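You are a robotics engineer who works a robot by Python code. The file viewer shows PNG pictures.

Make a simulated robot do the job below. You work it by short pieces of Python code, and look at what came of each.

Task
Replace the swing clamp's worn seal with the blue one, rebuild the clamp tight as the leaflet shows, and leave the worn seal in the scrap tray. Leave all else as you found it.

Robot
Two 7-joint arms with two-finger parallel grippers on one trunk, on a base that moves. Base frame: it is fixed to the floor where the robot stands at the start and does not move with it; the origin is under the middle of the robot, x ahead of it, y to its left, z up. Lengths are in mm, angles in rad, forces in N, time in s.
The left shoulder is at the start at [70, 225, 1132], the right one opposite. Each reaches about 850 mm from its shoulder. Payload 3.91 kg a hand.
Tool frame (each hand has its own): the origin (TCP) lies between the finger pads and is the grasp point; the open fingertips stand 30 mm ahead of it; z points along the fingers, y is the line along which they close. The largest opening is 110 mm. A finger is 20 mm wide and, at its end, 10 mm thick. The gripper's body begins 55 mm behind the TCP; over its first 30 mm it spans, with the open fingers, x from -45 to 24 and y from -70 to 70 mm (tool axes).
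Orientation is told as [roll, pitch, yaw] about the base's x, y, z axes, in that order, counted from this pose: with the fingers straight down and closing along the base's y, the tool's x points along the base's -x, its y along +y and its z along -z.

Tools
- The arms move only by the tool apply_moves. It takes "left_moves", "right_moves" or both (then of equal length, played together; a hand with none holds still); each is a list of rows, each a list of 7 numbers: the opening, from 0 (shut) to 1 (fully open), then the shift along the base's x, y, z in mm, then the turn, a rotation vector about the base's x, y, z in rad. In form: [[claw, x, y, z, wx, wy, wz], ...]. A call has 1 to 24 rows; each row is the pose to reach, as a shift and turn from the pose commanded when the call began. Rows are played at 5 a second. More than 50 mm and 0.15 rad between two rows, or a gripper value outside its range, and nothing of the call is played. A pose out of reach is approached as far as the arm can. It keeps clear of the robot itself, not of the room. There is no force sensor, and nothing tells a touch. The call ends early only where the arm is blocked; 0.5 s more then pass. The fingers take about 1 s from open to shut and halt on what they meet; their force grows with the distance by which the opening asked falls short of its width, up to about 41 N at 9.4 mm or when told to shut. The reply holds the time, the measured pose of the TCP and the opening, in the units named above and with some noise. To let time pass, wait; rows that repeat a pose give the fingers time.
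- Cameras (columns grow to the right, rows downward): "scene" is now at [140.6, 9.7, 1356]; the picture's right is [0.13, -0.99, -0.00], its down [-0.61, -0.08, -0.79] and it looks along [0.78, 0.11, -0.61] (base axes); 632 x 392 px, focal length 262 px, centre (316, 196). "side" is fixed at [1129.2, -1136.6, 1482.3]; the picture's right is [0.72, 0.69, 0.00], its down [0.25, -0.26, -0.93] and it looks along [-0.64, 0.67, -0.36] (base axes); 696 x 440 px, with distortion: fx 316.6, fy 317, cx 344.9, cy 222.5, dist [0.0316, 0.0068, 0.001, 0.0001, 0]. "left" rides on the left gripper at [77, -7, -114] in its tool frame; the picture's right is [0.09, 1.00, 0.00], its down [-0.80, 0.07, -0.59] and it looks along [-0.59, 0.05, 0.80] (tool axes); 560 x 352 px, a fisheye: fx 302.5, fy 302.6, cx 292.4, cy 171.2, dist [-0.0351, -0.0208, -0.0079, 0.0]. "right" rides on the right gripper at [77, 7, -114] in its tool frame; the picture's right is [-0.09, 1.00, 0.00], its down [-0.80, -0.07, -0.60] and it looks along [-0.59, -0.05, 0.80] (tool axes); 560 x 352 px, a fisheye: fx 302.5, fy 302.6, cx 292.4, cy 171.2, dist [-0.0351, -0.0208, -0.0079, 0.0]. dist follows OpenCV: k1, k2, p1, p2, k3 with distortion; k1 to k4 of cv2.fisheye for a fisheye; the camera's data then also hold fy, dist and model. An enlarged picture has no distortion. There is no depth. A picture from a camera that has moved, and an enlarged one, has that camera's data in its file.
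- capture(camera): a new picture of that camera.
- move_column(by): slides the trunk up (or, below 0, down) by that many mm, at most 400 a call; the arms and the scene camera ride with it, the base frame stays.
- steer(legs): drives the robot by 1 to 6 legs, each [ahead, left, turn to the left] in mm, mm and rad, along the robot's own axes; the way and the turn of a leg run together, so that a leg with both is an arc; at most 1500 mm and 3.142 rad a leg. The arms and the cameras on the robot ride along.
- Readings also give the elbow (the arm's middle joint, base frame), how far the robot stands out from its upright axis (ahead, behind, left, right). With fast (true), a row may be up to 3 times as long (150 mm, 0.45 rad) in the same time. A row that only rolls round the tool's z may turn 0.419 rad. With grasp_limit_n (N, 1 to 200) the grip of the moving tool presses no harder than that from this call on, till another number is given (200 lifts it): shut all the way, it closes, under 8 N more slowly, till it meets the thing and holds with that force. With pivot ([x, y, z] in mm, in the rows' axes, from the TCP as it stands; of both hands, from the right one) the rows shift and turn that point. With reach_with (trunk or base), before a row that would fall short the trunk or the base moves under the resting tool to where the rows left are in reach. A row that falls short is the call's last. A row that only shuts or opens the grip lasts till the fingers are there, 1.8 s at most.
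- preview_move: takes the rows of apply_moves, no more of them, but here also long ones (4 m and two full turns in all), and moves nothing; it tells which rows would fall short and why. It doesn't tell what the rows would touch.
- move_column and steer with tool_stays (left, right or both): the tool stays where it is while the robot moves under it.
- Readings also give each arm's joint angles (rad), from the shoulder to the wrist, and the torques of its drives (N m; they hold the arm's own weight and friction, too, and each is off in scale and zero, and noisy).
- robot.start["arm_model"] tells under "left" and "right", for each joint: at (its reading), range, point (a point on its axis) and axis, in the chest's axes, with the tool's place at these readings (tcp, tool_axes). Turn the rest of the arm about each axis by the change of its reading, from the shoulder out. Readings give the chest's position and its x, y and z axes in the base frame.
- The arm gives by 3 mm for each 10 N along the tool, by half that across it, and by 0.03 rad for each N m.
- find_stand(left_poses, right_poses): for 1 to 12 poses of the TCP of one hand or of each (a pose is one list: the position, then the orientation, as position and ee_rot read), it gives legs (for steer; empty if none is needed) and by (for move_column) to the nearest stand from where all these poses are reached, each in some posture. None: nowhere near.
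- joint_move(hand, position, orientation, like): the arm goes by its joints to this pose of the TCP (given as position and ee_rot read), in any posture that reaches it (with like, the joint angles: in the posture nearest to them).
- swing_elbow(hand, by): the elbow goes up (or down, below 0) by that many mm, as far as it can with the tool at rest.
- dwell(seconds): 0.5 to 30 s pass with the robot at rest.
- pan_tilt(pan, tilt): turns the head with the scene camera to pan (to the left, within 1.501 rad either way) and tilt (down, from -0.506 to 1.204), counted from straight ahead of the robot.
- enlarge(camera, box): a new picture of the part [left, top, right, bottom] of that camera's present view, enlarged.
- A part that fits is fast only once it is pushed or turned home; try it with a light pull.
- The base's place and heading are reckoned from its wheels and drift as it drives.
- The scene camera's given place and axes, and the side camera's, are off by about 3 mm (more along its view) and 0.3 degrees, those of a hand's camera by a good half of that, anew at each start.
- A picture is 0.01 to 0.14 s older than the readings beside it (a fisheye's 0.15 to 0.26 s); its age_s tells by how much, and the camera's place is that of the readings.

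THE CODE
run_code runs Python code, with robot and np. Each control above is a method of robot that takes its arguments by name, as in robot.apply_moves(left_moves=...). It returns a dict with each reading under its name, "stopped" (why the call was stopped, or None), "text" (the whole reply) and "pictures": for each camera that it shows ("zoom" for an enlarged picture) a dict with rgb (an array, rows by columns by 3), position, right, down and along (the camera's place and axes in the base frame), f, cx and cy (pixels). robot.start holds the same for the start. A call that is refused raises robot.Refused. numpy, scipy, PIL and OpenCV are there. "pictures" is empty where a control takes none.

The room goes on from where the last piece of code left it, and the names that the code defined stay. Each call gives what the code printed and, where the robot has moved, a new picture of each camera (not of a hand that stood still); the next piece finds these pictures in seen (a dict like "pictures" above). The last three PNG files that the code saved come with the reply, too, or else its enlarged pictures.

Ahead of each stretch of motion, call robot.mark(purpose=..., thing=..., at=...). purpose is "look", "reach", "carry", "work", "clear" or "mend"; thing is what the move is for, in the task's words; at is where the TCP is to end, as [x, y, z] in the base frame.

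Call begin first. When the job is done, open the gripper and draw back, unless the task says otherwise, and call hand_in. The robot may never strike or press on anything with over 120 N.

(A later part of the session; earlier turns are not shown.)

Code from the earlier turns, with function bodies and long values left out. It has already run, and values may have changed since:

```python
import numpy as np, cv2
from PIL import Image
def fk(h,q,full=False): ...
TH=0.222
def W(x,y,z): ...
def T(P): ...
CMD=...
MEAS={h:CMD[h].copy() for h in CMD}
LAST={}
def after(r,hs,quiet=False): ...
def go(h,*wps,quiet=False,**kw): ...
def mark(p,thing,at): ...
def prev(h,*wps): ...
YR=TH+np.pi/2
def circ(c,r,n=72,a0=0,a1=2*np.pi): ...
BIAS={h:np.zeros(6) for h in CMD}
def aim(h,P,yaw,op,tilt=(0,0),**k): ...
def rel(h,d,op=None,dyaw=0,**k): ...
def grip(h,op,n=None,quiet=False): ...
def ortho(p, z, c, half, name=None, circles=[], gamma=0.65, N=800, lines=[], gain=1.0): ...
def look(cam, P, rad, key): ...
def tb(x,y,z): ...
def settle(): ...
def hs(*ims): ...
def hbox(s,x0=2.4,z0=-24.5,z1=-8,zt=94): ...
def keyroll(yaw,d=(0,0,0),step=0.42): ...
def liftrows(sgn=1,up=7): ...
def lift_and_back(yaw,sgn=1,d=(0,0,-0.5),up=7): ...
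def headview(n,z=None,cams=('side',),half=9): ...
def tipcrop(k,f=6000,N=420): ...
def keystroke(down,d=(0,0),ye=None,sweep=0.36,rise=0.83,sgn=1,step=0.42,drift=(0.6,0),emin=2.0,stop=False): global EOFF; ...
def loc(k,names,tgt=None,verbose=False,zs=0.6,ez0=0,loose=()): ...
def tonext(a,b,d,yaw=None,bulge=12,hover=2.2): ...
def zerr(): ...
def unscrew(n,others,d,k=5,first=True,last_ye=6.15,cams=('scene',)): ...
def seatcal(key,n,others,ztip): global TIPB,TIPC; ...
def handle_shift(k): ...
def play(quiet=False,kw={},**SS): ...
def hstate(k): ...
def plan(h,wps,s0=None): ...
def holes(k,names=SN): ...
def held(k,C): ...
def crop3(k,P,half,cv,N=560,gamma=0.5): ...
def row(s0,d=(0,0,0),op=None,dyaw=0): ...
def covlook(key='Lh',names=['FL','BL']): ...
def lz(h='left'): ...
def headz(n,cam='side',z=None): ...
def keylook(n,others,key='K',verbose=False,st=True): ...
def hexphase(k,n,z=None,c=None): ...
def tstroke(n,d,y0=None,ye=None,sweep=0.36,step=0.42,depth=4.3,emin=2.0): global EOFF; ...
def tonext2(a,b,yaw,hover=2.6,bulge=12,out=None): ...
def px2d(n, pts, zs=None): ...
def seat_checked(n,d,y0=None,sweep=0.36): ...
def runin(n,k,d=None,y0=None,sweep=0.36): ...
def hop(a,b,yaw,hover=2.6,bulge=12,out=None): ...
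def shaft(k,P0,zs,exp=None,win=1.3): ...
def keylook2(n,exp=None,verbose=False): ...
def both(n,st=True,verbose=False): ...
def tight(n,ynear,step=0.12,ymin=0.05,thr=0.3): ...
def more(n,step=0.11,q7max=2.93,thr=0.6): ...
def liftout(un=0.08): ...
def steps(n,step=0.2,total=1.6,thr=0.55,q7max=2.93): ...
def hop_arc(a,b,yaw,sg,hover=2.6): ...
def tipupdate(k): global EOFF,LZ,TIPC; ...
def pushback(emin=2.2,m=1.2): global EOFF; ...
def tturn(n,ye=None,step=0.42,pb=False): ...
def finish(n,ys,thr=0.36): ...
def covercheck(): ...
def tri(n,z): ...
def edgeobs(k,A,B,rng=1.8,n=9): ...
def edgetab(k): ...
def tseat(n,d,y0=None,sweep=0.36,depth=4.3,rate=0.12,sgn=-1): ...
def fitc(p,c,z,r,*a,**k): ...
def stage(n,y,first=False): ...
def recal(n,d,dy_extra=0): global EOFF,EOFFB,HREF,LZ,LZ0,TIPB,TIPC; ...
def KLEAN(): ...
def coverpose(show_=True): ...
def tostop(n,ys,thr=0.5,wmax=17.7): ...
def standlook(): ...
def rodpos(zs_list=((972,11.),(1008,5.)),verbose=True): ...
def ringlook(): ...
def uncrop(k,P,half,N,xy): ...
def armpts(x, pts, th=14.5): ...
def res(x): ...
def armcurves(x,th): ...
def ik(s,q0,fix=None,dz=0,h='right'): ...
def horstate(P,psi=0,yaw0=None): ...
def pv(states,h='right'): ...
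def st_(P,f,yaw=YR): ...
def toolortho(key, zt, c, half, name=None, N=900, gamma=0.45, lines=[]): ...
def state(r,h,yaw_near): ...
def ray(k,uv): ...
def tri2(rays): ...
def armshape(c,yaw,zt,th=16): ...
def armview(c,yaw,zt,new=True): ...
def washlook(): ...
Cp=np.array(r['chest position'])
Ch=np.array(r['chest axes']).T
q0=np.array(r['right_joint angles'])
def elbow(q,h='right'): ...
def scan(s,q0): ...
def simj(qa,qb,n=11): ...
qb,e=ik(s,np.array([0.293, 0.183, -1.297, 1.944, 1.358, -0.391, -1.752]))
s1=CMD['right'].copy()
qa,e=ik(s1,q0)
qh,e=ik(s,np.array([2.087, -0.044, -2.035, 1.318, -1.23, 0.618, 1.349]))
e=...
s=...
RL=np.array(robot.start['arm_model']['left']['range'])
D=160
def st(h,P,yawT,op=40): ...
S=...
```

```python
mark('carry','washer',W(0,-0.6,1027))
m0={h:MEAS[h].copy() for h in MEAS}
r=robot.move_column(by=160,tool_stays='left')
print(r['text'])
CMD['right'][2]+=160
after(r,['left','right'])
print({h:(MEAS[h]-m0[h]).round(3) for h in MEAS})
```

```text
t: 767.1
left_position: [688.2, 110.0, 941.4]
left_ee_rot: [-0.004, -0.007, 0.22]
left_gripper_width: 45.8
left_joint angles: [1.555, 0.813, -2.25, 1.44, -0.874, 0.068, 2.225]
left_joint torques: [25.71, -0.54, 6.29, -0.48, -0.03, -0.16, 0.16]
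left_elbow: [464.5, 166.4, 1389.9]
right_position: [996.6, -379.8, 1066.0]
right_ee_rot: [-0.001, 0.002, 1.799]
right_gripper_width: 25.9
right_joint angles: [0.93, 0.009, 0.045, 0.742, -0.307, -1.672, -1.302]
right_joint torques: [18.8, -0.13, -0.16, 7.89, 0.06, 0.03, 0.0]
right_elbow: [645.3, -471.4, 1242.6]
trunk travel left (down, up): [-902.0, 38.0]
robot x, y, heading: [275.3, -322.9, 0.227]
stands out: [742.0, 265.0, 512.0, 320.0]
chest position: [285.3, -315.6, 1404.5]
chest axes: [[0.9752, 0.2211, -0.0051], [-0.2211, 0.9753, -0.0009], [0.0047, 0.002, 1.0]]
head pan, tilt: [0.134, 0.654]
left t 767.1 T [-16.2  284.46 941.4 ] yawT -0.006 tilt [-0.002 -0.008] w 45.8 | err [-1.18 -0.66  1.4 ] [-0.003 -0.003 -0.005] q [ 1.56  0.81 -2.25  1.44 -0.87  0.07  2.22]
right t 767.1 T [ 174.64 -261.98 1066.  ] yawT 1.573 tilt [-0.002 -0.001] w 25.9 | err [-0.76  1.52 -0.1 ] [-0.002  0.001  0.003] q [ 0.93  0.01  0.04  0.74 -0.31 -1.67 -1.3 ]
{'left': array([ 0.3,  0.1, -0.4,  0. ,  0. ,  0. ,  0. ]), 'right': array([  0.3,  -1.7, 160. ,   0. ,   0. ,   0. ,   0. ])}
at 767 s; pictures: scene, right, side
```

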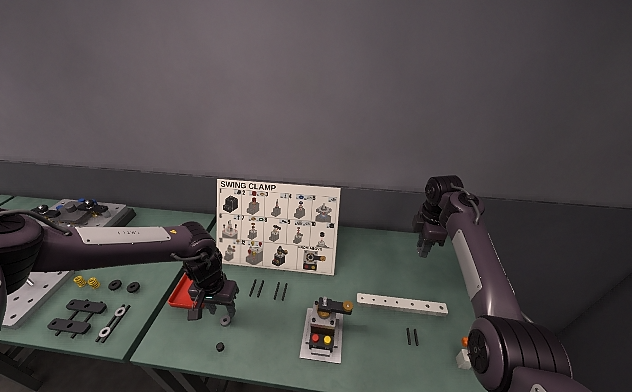

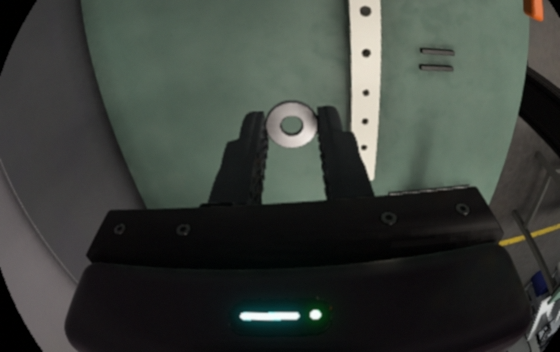

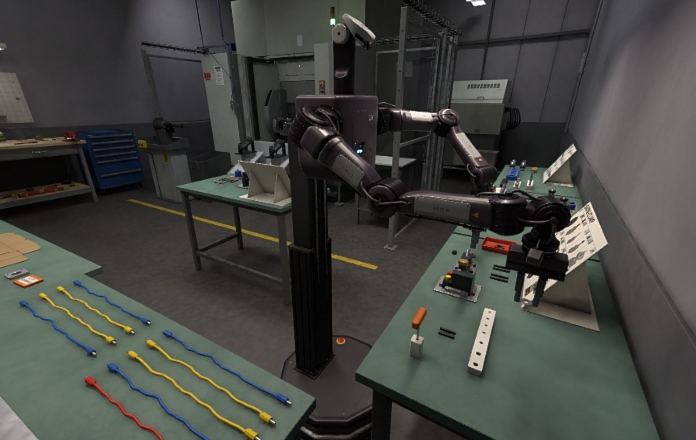

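```python
rodpos(((972,11.),(1012,5.)))
wps=[aim('right',W(-0.55,-0.5,1059),YR,16,v=34)]
prev('right',*wps)
go('right',*wps); settle()
look('right',W(0,0,1022),34,'Rw2'); look('side',W(0,0,1020),36,'Dw2'); look('scene',W(0,0,1020),36,'Sw2')
Image.fromarray(hs(*[crop3(k,W(0,0,1020),36,[],N=620) for k in('Rw2','Dw2','Sw2')])).save('a.png')
```

```text
Dr 972 [[-0.15, 0.68, 1.7, 2.05, 1.95, -2.3, -1.55], [21.2, 22.55, 21.2, 21.4, 21.2, 21.2, 22.6]]
Sr 972 [[-1.47, 1.15, 2.3, 2.33, 0.95, 1.0, 1.88], [21.35, 22.7, 21.2, 22.35, 21.2, 21.2, 22.65]]
Dr 1012 [[0.38, 0.38, 0.38, 0.33, 0.33, 0.33, 0.38], [9.55, 9.65, 9.55, 9.45, 9.55, 9.45, 9.55]]
Sr 1012 [[-1.3, -1.3, -1.3, -1.35, -1.35, -1.32, -1.35], [10.0, 10.0, 10.0, 10.1, 10.1, 10.05, 10.0]]
{972: array([-0.821,  1.088]), 1012: array([-0.205, -1.346])}
10 every row is in reach
right t 770.6 T [  -1.4     0.64 1058.9 ] yawT 1.573 tilt [ 0.    -0.001] w 25.9 | err [-2.35  2.64  0.4 ] [-0.002  0.003  0.003] q [ 0.55 -0.18 -0.74  1.33  0.7  -1.94 -1.52]
at 771 s; pictures: scene, right, side, a.png
```

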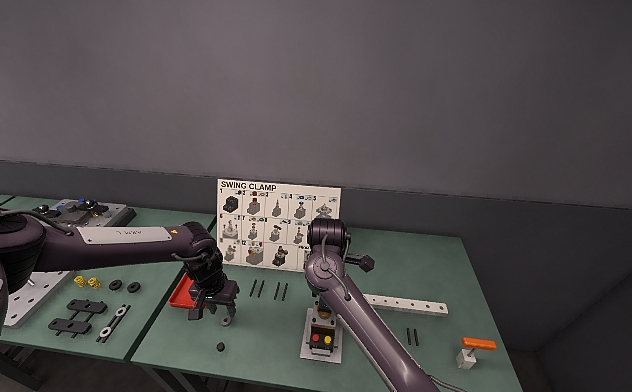

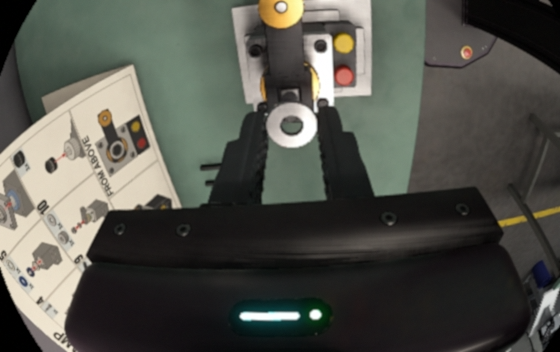

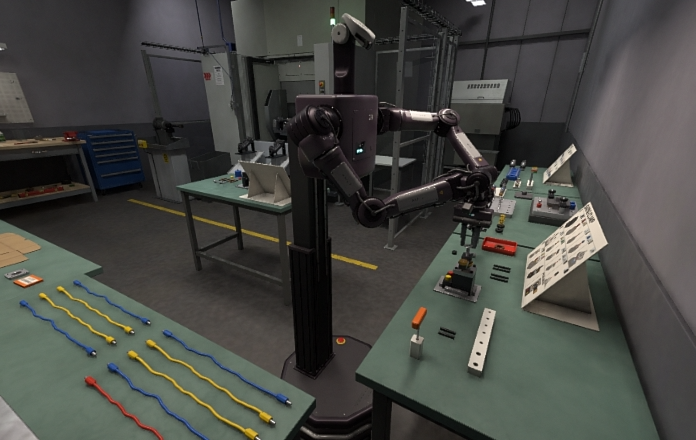

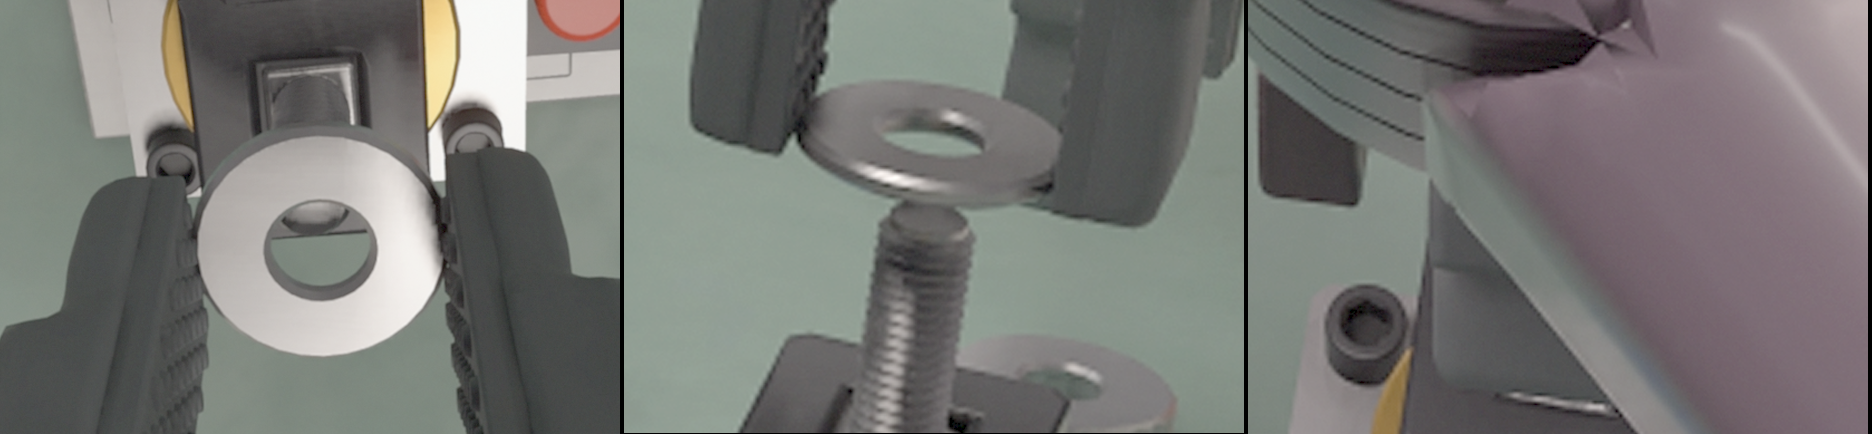

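```python
s=hstate('Rw2'); print('hand',T(s[:3]))
zt=s[2]-27.3
c0=fitc('Rw2',T(s[:3])[:2]+[0.35,-1.4],zt,6.17,dr=1.0); c1=fitc('Rw2',c0[:2],zt,13.3,dr=0.9); print(zt,c0,c1)
a=ortho('Rw2',1020.7,(0,0),14,None,circles=[(-0.2,-1.9,4.0),(-0.2,-1.9,5,1019.7),(c0[0],c0[1],6.12,zt)],N=760)
cv=[circ(W(c0[0],c0[1],zt),13.2,49),circ(W(c0[0],c0[1],zt),6.12,49),circ(W(-0.2,-1.9,1020.7),4,49),circ(W(-0.2,-1.7,1019.7),5,49)]
b=crop3('Dw2',W(0,0,1024),20,cv,N=1000)
Image.fromarray(hs(a,b)).save('a.png')
```

```text
hand [  -1.7    -0.09 1058.74]
1031.438041260332 [-1.386 -1.545  6.118  1.   ] [-1.365 -1.51  13.18   0.95 ]
at 771 s; pictures: a.png
```

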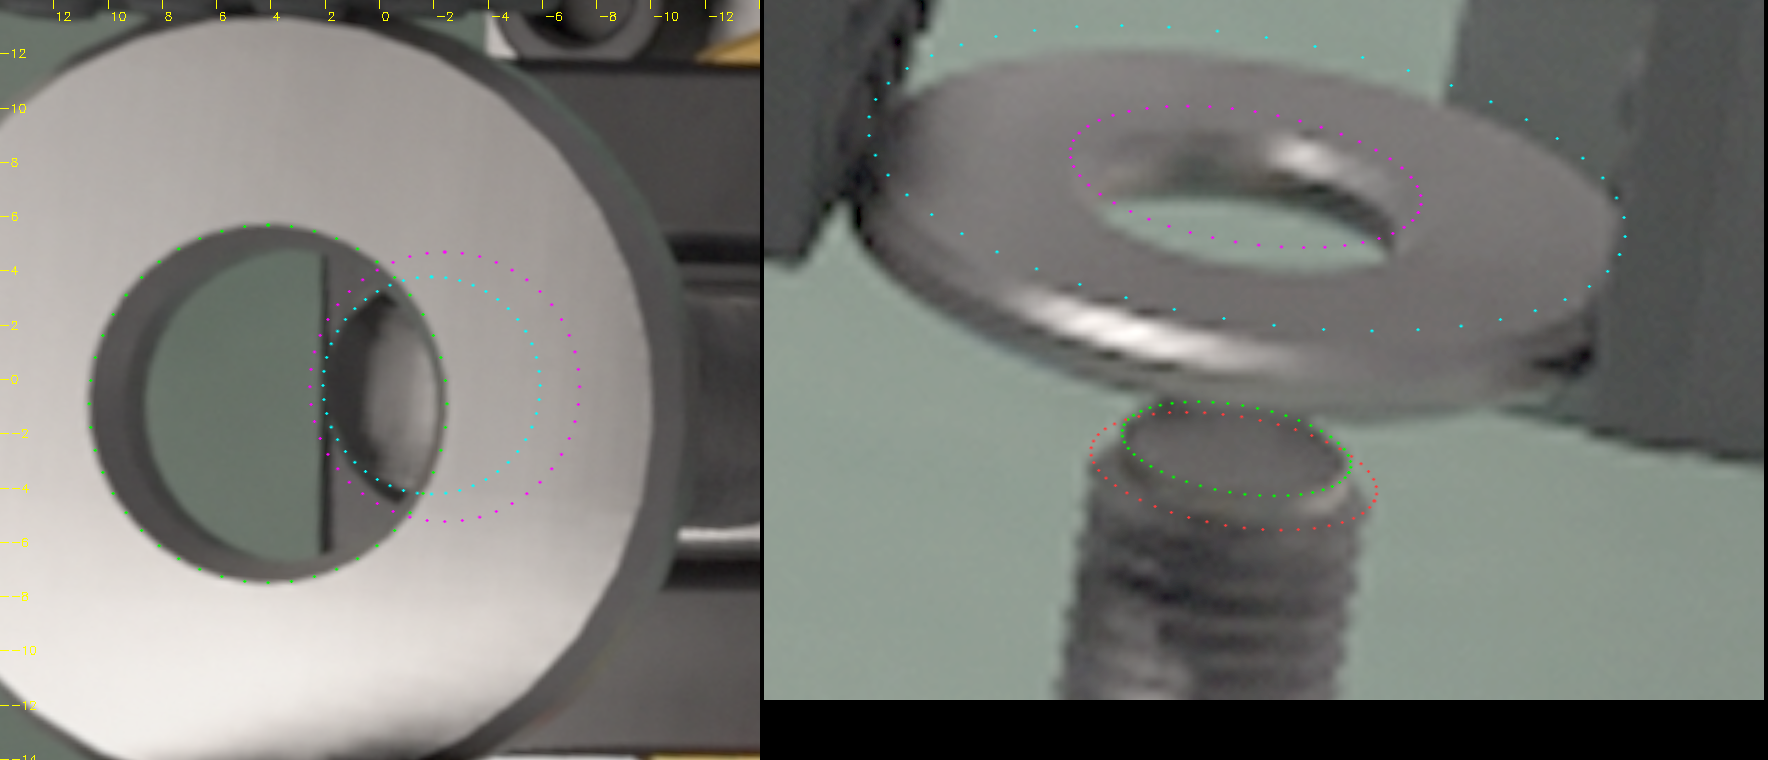

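```python
go('right',rel('right',(0.8,-1.0,-5),16,v=5,b=1),rel('right',(0.8,-0.9,-15),16,v=4)); settle()
print(LAST['r']['right_joint torques'])
s=MEAS['right']
look('right',W(0,0,1015),34,'Rw3'); look('side',W(0,0,1012),36,'Dw3')
Image.fromarray(hs(*[crop3(k,W(0,0,1013),30,[],N=800) for k in('Rw3','Dw3')])).save('a.png')
s=hstate('Rw3'); zt=s[2]-27.3
c0=fitc('Rw3',T(s[:3])[:2]+[0.35,-1.4],zt,13.2,dr=1.0); print(T(s[:3]),c0,c0[:2]-T(s[:3])[:2])
```

```text
right t 772.5 T [   1.08    0.27 1045.6 ] yawT 1.573 tilt [0.001 0.002] w 25.9 | err [-0.67  3.17  2.1 ] [-0.002  0.004  0.006] q [ 0.58 -0.19 -0.79  1.25  0.93 -1.92 -1.71]
[13.51, -5.59, 1.8, 7.15, -0.05, 0.23, -0.01]
[   0.64   -0.61 1044.22] [ 0.944 -1.924 13.188  0.958] [ 0.304 -1.314]
at 773 s; pictures: scene, right, side, a.png
```

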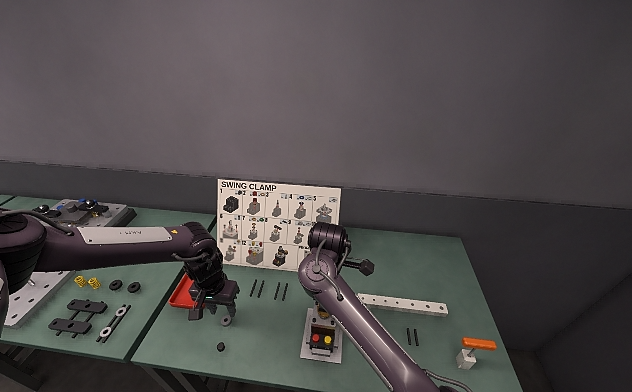

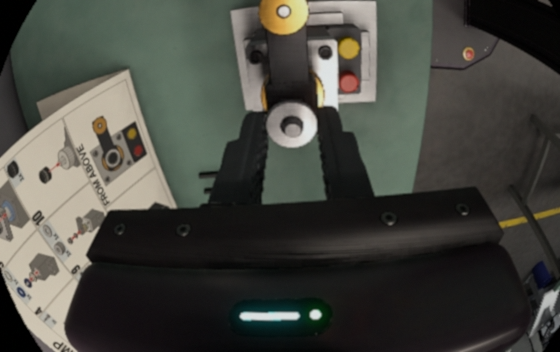

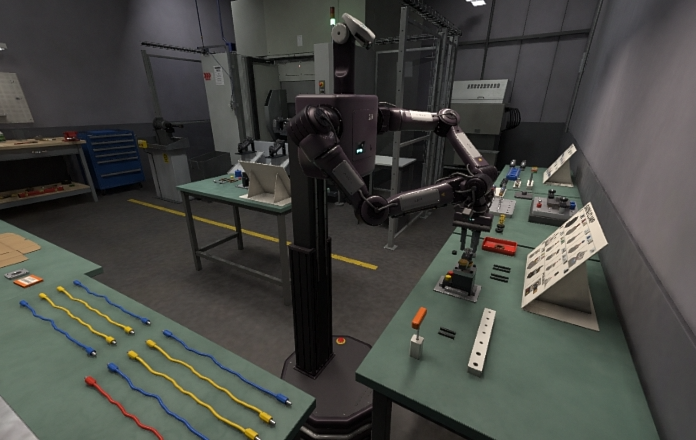

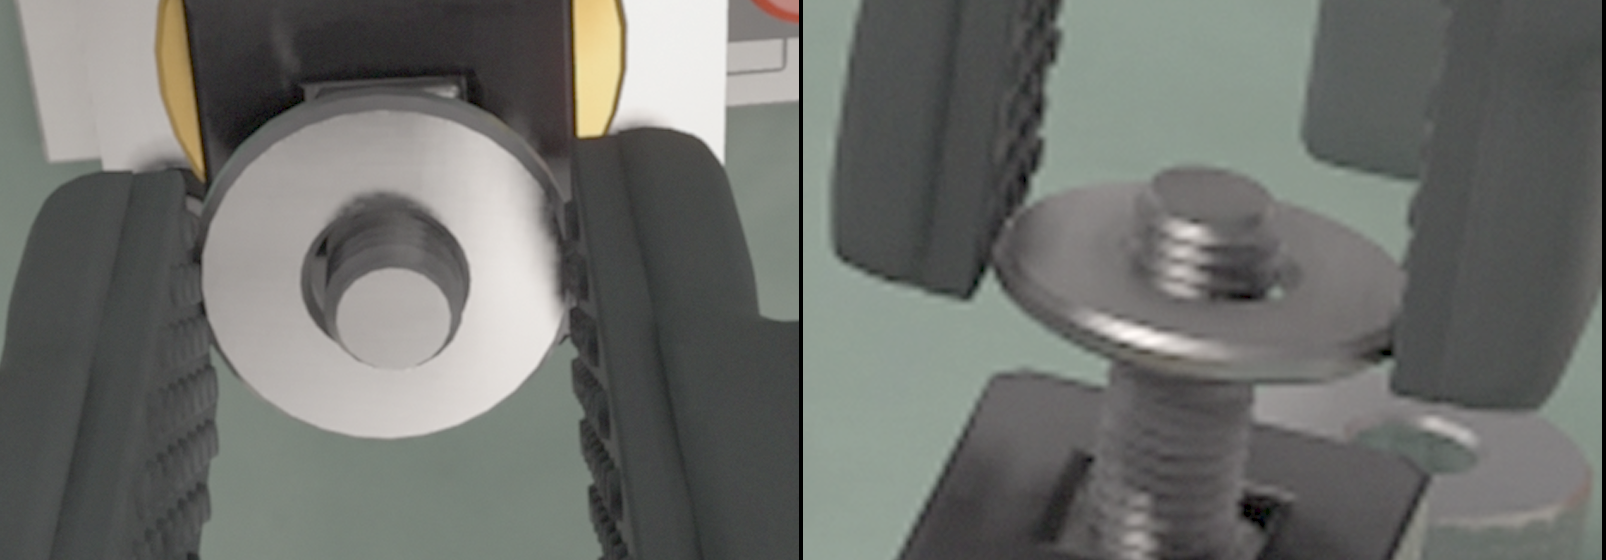

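```python
go('right',rel('right',(-0.9,0.4,-16),16,v=6)); settle()
print(LAST['r']['right_joint torques'])
look('side',W(0,0,1002),36,'Dw4'); look('right',W(0,0,1000),34,'Rw4')
look('left',W(-18,287,868),36,'Ln0'); look('scene',W(-18,287,868),36,'Sn0')
Image.fromarray(hs(*[crop3(k,W(0,0,1002),30,[],N=800) for k in('Rw4','Dw4')])).save('a.png')
s=hstate('Ln0'); print('left',T(s[:3]),s[3]-TH)
Image.fromarray(hs(ortho('Ln0',870.6,(-18,287),24,None,N=700),ortho('Sn0',870.6,(-18,287),24,None,N=700))).save('b.png')
```

```text
right t 775.2 T [   0.35    1.57 1034.  ] yawT 1.571 tilt [0.001 0.002] w 25.9 | err [-0.5   4.07  6.5 ] [-0.004  0.004  0.006] q [ 0.65 -0.21 -0.89  1.11  1.28 -1.96 -1.99]
EARLY END ["right hand out of reach, approached as far as the arm can: row 3 (row 3: the arm would meet the robot's body; short by 6.0 mm and 0.0 rad)"] None
Traceback (most recent call last):
  File "code210", line 1, in <module>
    go('right',rel('right',(-0.9,0.4,-16),16,v=6)); settle()
    ~~^^^^^^^^^^^^^^^^^^^^^^^^^^^^^^^^^^^^^^^^^^^^
  File "code15", line 69, in go
    def go(h,*wps,quiet=False,**kw): return play(quiet=quiet,kw=kw,**{h:plan(h,wps)})
                                            ~~~~^^^^^^^^^^^^^^^^^^^^^^^^^^^^^^^^^^^^^
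  File "code82", line 15, in play
    raise RuntimeError('move ended early; CMD must be resynchronised')
RuntimeError: move ended early; CMD must be resynchronised
at 775 s; pictures: scene, right, side
```

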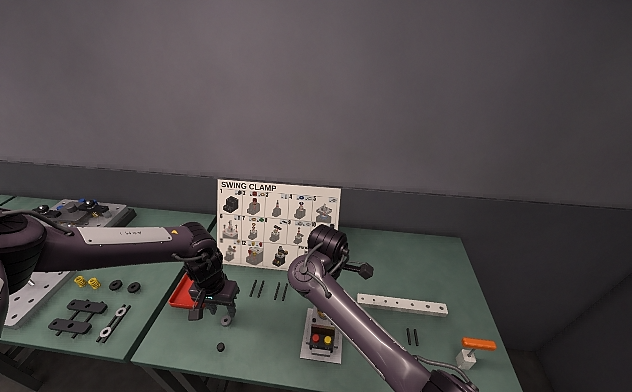

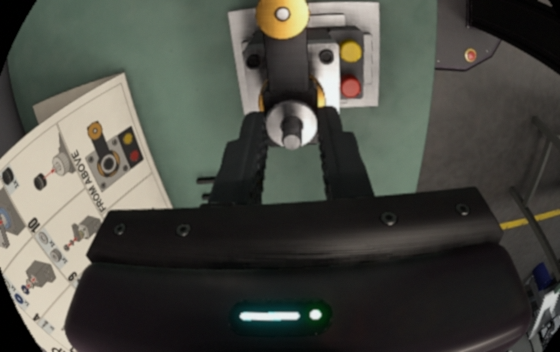

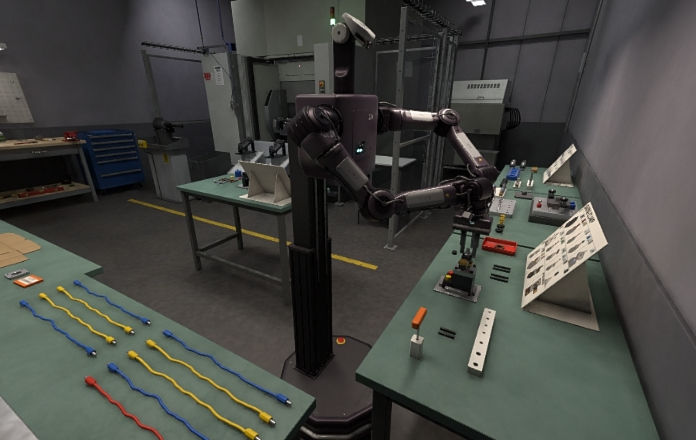

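```python
print(LAST['r']['text'])
CMD['right'][:3]=MEAS['right'][:3]-tb(-0.6,3.2,0.8)
look('side',W(0,0,1002),36,'Dw4'); look('right',W(0,0,1000),34,'Rw4')
look('left',W(-18,287,868),36,'Ln0'); look('scene',W(-18,287,868),36,'Sn0')
Image.fromarray(hs(*[crop3(k,W(0,0,1002),30,[],N=800) for k in('Rw4','Dw4')])).save('a.png')
s=hstate('Ln0'); print('left',T(s[:3]),s[3]-TH, T(hstate('Rw4')[:3]))
Image.fromarray(hs(ortho('Ln0',870.6,(-18,287),24,None,N=700),ortho('Sn0',870.6,(-18,287),24,None,N=700))).save('b.png')
wps=[rel('right',(0,0,34),40,v=18,b=10),aim('right',W(165,-262,1066),YR,40,v=38)]
prev('right',*wps)
prev('right',rel('right',(0,0,-5),16,v=6))
```

```text
t: 775.2
left_position: [688.0, 111.3, 942.7]
left_ee_rot: [-0.003, -0.007, 0.223]
left_gripper_width: 45.8
left_joint angles: [1.55, 0.806, -2.248, 1.433, -0.871, 0.07, 2.227]
left_joint torques: [25.28, -1.2, 6.56, -0.88, 0.03, -0.17, 0.12]
left_elbow: [469.5, 164.1, 1391.2]
right_position: [767.7, -162.0, 1034.0]
right_ee_rot: [0.002, -0.001, 1.797]
right_gripper_width: 25.9
right_joint angles: [0.653, -0.209, -0.887, 1.108, 1.283, -1.962, -1.991]
right_joint torques: [14.16, -6.02, 1.85, 6.35, -0.06, 0.21, -0.04]
right_elbow: [560.0, -407.5, 1183.9]
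right hand out of reach, approached as far as the arm can: row 3 (row 3: the arm would meet the robot's body; short by 6.0 mm and 0.0 rad)
right joints allow a turn about the tool's z of: [0.698, -0.175]
trunk travel left (down, up): [-902.0, 38.0]
robot x, y, heading: [275.3, -322.8, 0.227]
stands out: [567.0, 265.0, 512.0, 287.0]
chest position: [285.4, -315.6, 1407.1]
chest axes: [[0.9752, 0.2212, -0.0043], [-0.2212, 0.9752, -0.002], [0.0038, 0.0029, 1.0]]
head pan, tilt: [0.134, 0.654]
left [-16.01 284.09 942.7 ] -0.002641050416086088 [  -0.37   -1.16 1034.05]
11 every row is in reach
1 every row is in reach
at 775 s; pictures: scene, side, a.png, b.png
```

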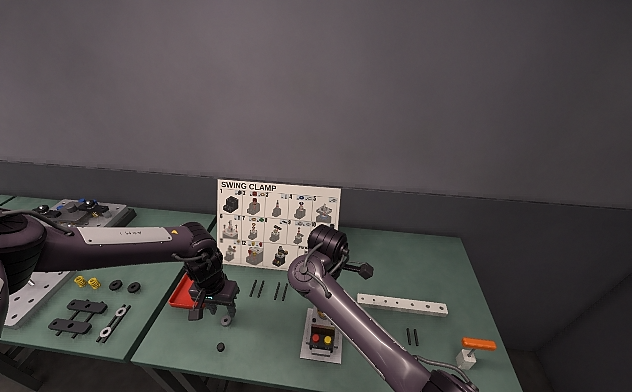

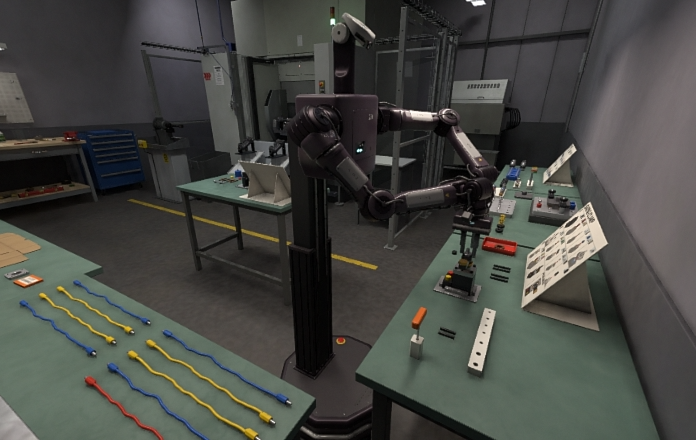

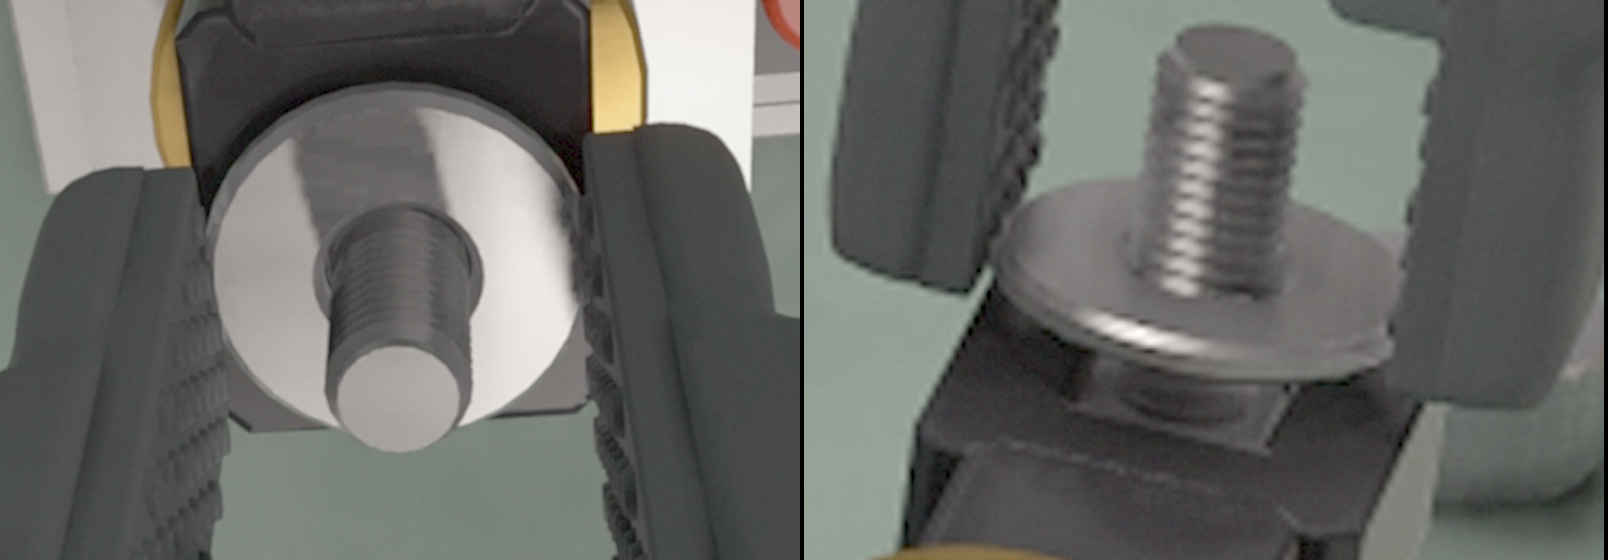

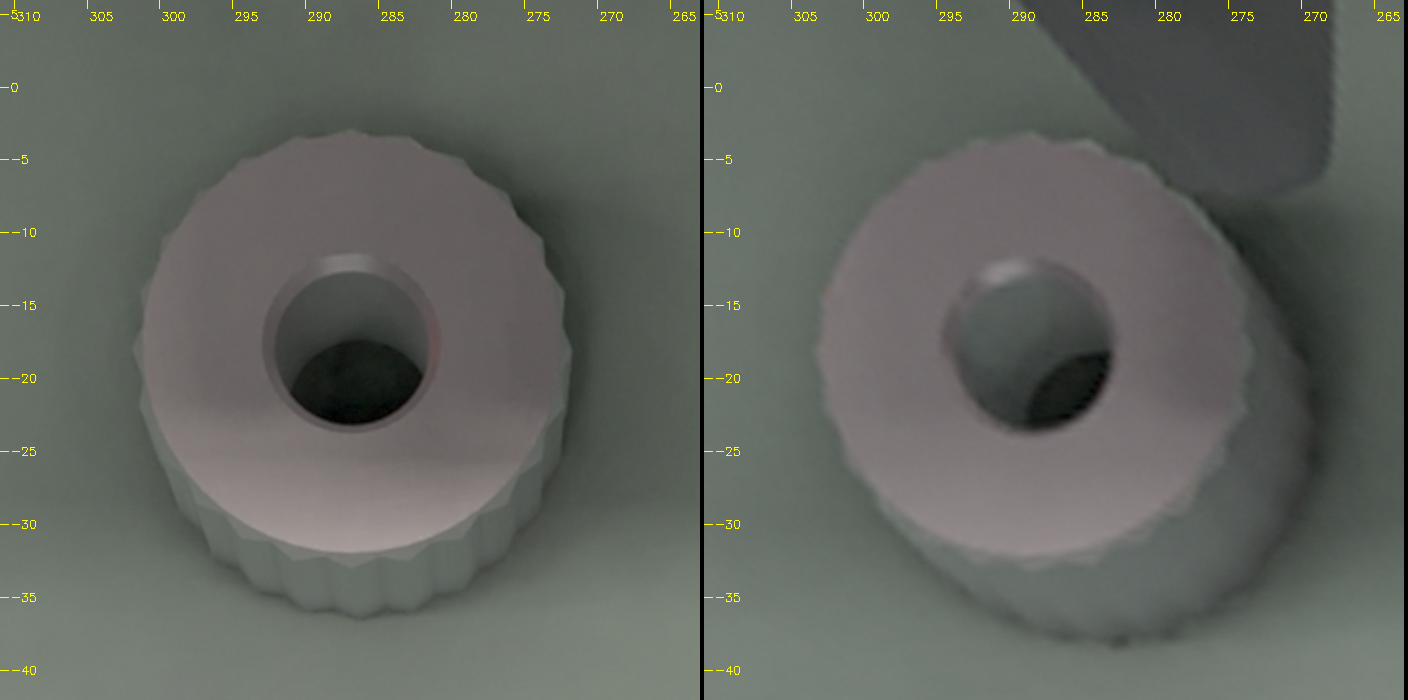

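```python
mark('clear','washer',W(165,-262,1066))
s=CMD['right'].copy(); s[6]=40
S=np.vstack([s,plan('right',[rel('right',(0,0,34),40,v=18,b=10),aim('right',W(165,-262,1066),YR,40,v=38)],s0=s)])
play(right=S)
look('side',W(0,-10,1000),50,'Dw5'); look('scene',W(0,-10,1000),50,'Sw5')
Image.fromarray(hs(*[crop3(k,W(0,-10,1000),48,[],N=850) for k in('Sw5','Dw5')])).save('a.png')
rodpos(((1003,5.),(1015,5.)))
```

```text
right t 778.5 T [ 164.66 -258.96 1066.7 ] yawT 1.573 tilt [0.    0.003] w 40.0 | err [-1.84  4.54  1.2 ] [-0.002  0.003  0.007] q [ 0.92 -0.04 -0.12  0.75  0.61 -1.7  -2.08]
Dr 1003 [[0.35, 0.38, 0.33, 0.33, 0.35, 0.33, 0.33], [9.6, 9.65, 9.65, 9.55, 9.6, 9.65, 9.55]]
Sr 1003 [[-0.57, -2.17, -2.35, -2.1, -1.22, -1.37, -1.52], [9.85, 9.75, 9.2, 9.2, 10.05, 9.75, 9.45]]
Dr 1015 [[0.33, 0.3, 0.28, 0.33, -0.1, -0.1, -0.15], [9.55, 9.5, 9.45, 9.55, 9.2, 9.2, 9.2]]
Sr 1015 [[-1.95, -1.9, 1.53, 0.88, 0.28, -0.35, -1.05], [9.2, 9.2, 10.75, 10.75, 10.75, 10.2, 9.2]]
{1003: array([-0.129, -1.54 ]), 1015: array([-0.23, -0.37])}
at 778 s; pictures: scene, right, side, a.png
```

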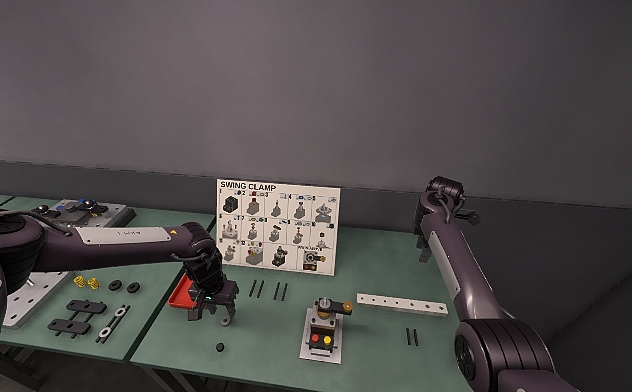

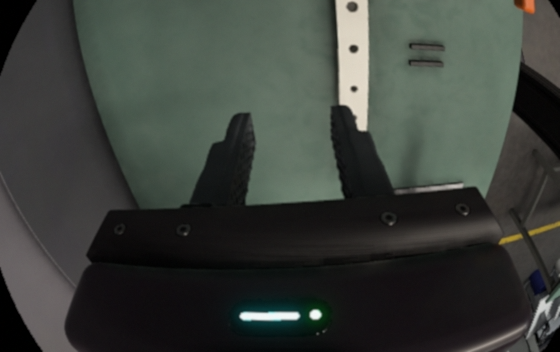

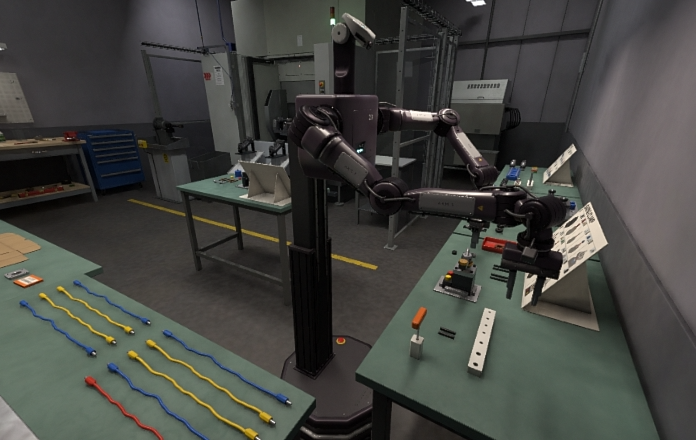

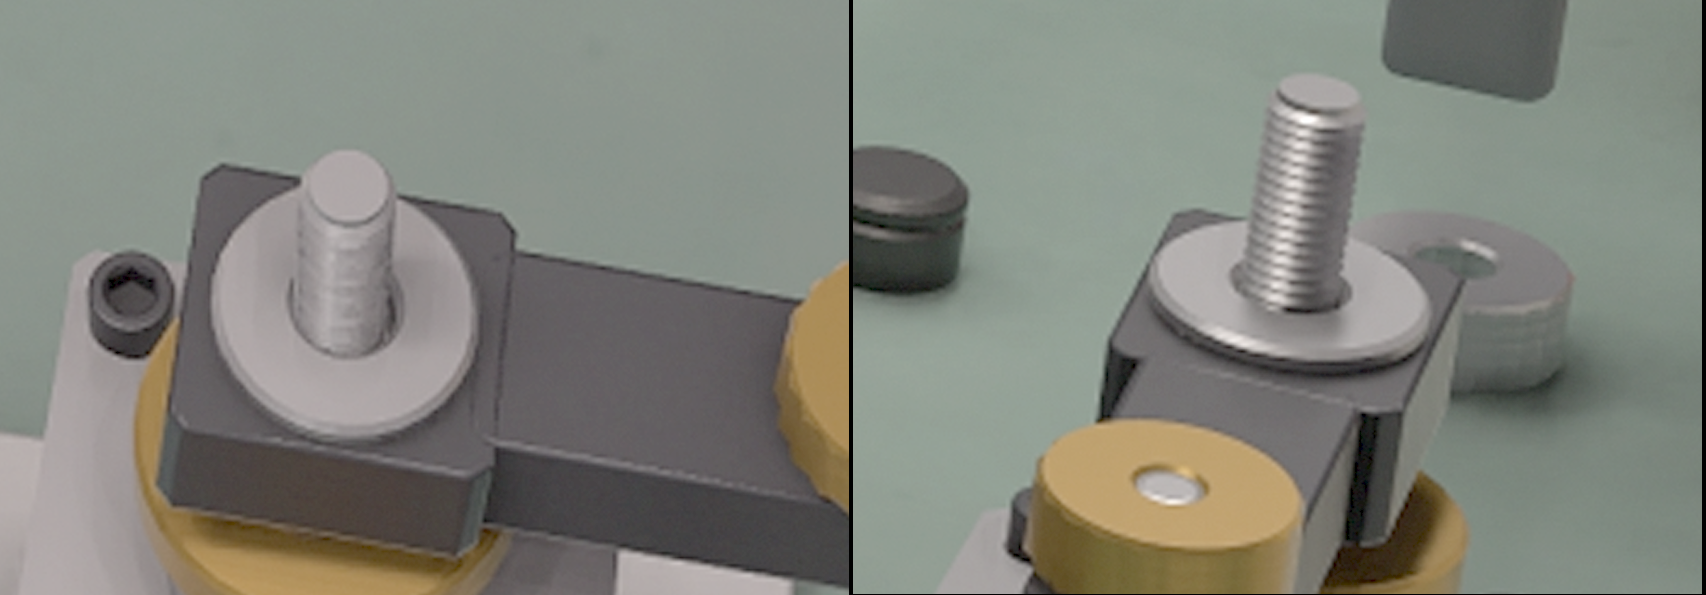

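```python
look('left',W(-18,287,868),36,'Ln0'); s=hstate('Ln0'); c=fitc('Ln0',(-17.6,286.8),870.6,6.15,dr=1.0); c1=fitc('Ln0',c[:2],870.6,14.3,dr=0.6); print(T(s[:3]),c,c1)
d=c[:2]-T(s[:3])[:2]
mark('reach','knurled nut',W(c[0],c[1],891.5))
go('left',rel('left',(d[0],d[1],-25),46,v=20,b=6),rel('left',(d[0],d[1],891.8-s[2]),46,v=14)); settle()
def nutlook(key,zt=None,guess=None):
    s=MEAS['left']; look('left',s[:3]+[0,0,-21],30,key); s=hstate(key); g=T(s[:3])[:2] if guess is None else guess; z=s[2]-21 if zt is None else zt
    c=fitc(key,g,z,6.15,dr=2.5); c1=fitc(key,c[:2],z,14.3,dr=0.6)
    print('hand',T(s[:3]),'yawT %.3f'%(s[3]-TH),'nut',c,c1,'offset',(c1[:2]-T(s[:3])[:2]).round(2)); return s,c,c1
s,c,c1=nutlook('Ln1',870.6)
ortho('Ln1',870.6,T(s[:3])[:2],30,'a.png',circles=[(c[0],c[1],c[2]),(c1[0],c1[1],c1[2])],N=800)
```

```text
[-16.07 283.81 942.7 ] [-17.581 287.198   5.856   0.742] [-17.843 287.008  14.385   0.892]
left t 779.9 T [-16.68 289.09 892.9 ] yawT -0.003 tilt [-0.004 -0.007] w 45.8 | err [-0.15  0.58  3.8 ] [ 0.    -0.004 -0.004] q [ 1.4   0.76 -2.2   1.3  -0.81  0.06  2.17]
hand [-16.92 287.95 893.66] yawT -0.006 nut [-17.574 287.337   5.312   0.833] [-17.057 287.318  14.459   0.867] offset [-0.14 -0.63]
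at 780 s; pictures: scene, left, side, a.png
```

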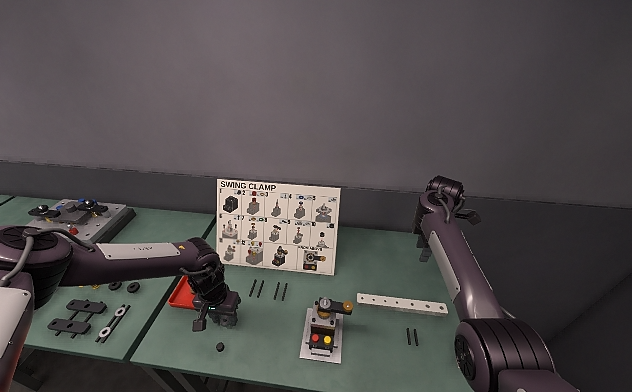

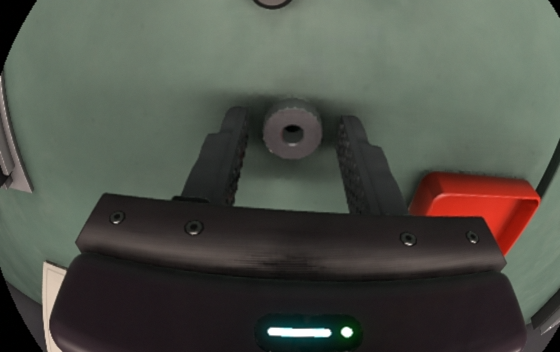

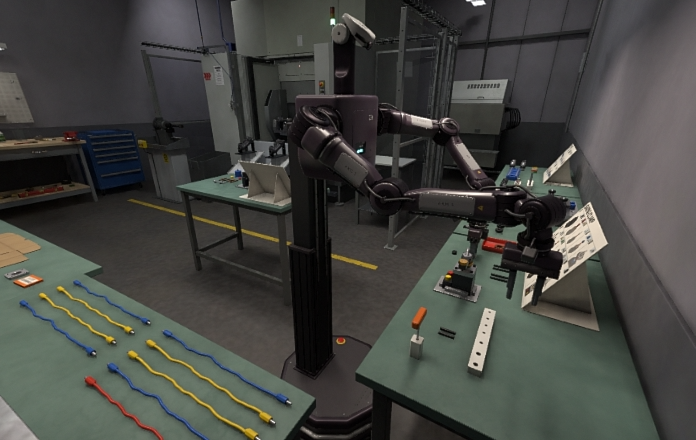

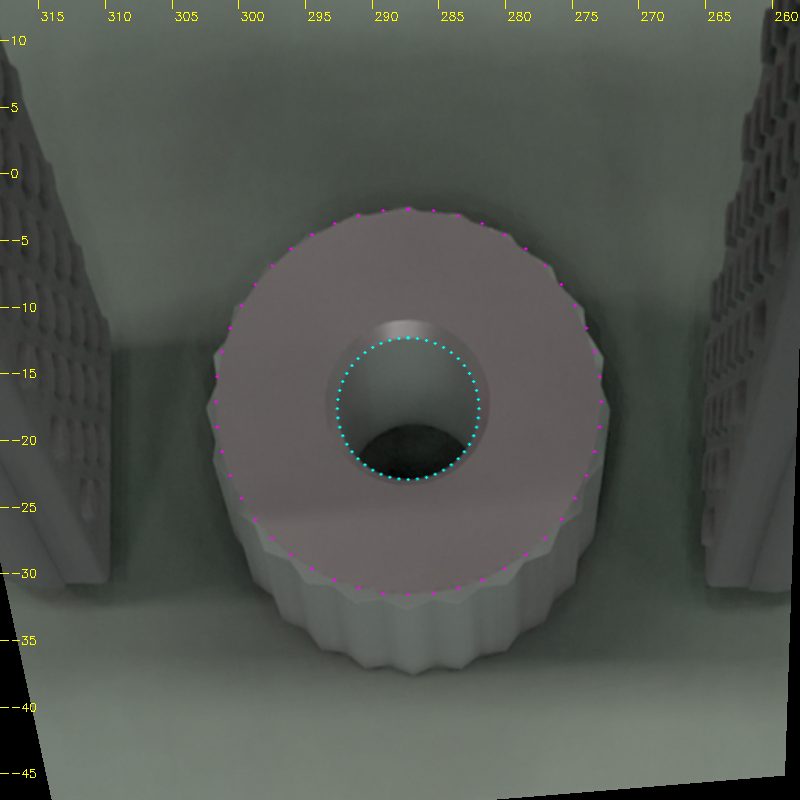

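```python
grip('left',18,200)
mark('carry','knurled nut',W(0,-1.5,1039))
go('left',rel('left',(0,0,24),18,v=14)); settle()
s=MEAS['left']
s,c,c1=nutlook('Ln2',None); 
H=114+21; print('nut top in tool z %.2f'%(H*14.42/c1[2]-114))
look('side',s[:3]+[0,0,-25],36,'Dn2')
Image.fromarray(hs(crop3('Ln2',s[:3]+[0,0,-25],30,[],N=760),crop3('Dn2',s[:3]+[0,0,-25],36,[],N=760))).save('a.png')
print(LAST['r']['left_joint torques'])
```

```text
left t 781.1 T [-17.75 287.08 892.9 ] yawT -0.004 tilt [-0.005 -0.005] w 27.9 | err [-1.22 -1.43  3.8 ] [-0.001 -0.006 -0.002] q [ 1.4   0.76 -2.2   1.3  -0.81  0.06  2.17]
left t 782.0 T [-19.52 286.97 918.2 ] yawT -0.004 tilt [-0.005 -0.005] w 27.9 | err [-2.99 -1.54  5.1 ] [-0.001 -0.006 -0.002] q [ 1.45  0.81 -2.18  1.38 -0.86  0.04  2.18]
hand [-19.17 288.04 917.7 ] yawT -0.004 nut [-20.602 287.727   6.055   0.842] [-20.469 287.724  14.166   0.9  ] offset [-1.3  -0.32]
nut top in tool z 23.42
[24.89, -0.53, 6.9, -0.6, 0.04, -0.13, 0.08]
at 782 s; pictures: scene, left, side, a.png
```

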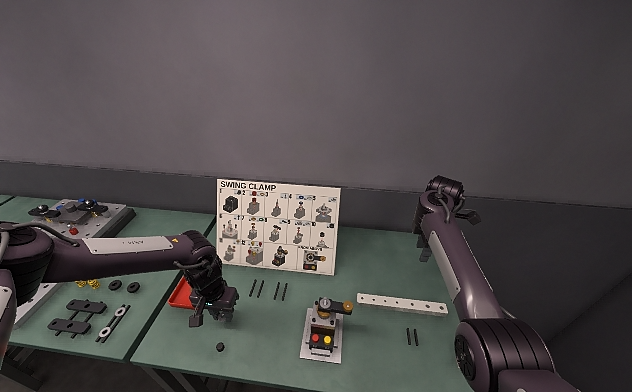

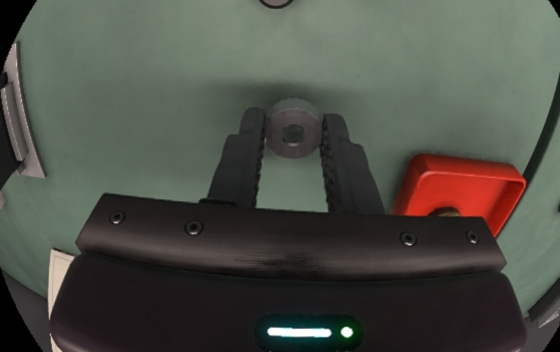

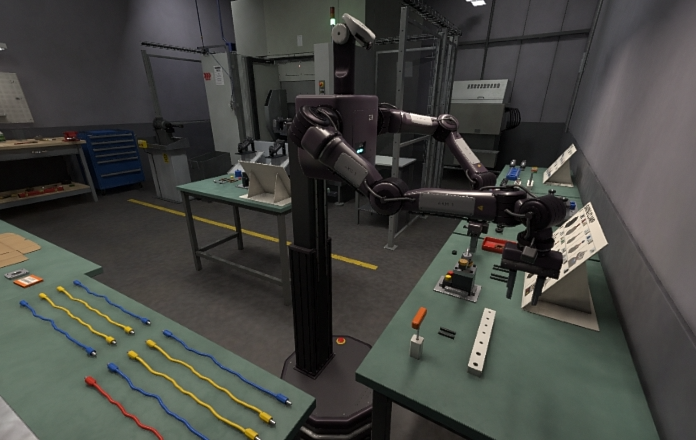

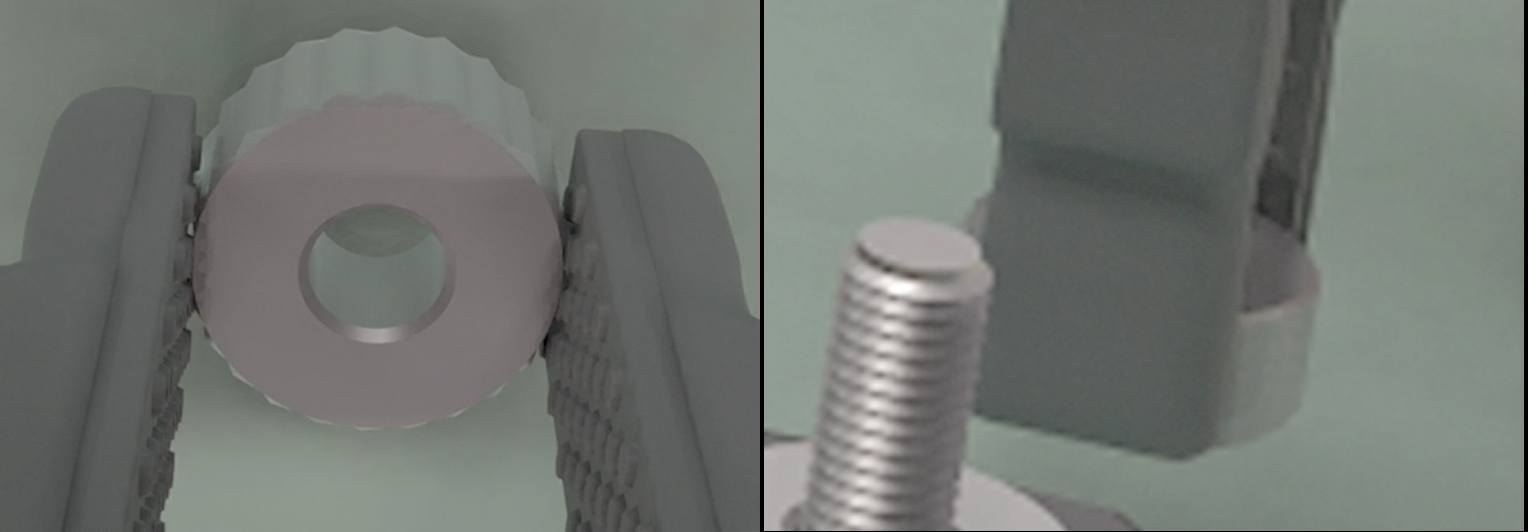

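```python
BIAS['left'][:3]=tb(-2.0,-0.5,4.0); BIAS['left'][3:6]=[-0.001,-0.005,-0.002]
wps=[aim('left',W(-18,265,1000),TH+0.05,18,v=36,b=50),aim('left',W(-8,110,1068),TH+0.2,18,v=38,b=50),aim('left',W(0,-1.5,1065),TH+0.3,18,v=30)]
prev('left',*wps)
go('left',*wps); settle()
s,c,c1=nutlook('Ln3',None)
look('side',W(0,0,1026),36,'Dn3'); look('scene',W(0,0,1026),36,'Sn3'); look('left',W(0,0,1010),40,'Ln3b')
Image.fromarray(hs(*[crop3(k,W(0,0,1026),32,[],N=620) for k in('Ln3b','Dn3','Sn3')])).save('a.png')
```

```text
12 every row is in reach
left t 785.9 T [   1.5   -2.8 1063.5] yawT 0.301 tilt [0.001 0.004] w 27.9 | err [-0.5 -1.8  2.5] [ 0.    -0.004  0.002] q [ 1.6   0.24 -1.87  1.39 -1.29  0.08  3.03]
hand [   1.15   -2.56 1063.34] yawT 0.304 nut [-0.186 -3.147  5.993  0.717] [-0.323 -3.216 14.098  0.925] offset [-1.47 -0.66]
at 786 s; pictures: scene, left, side, a.png
```

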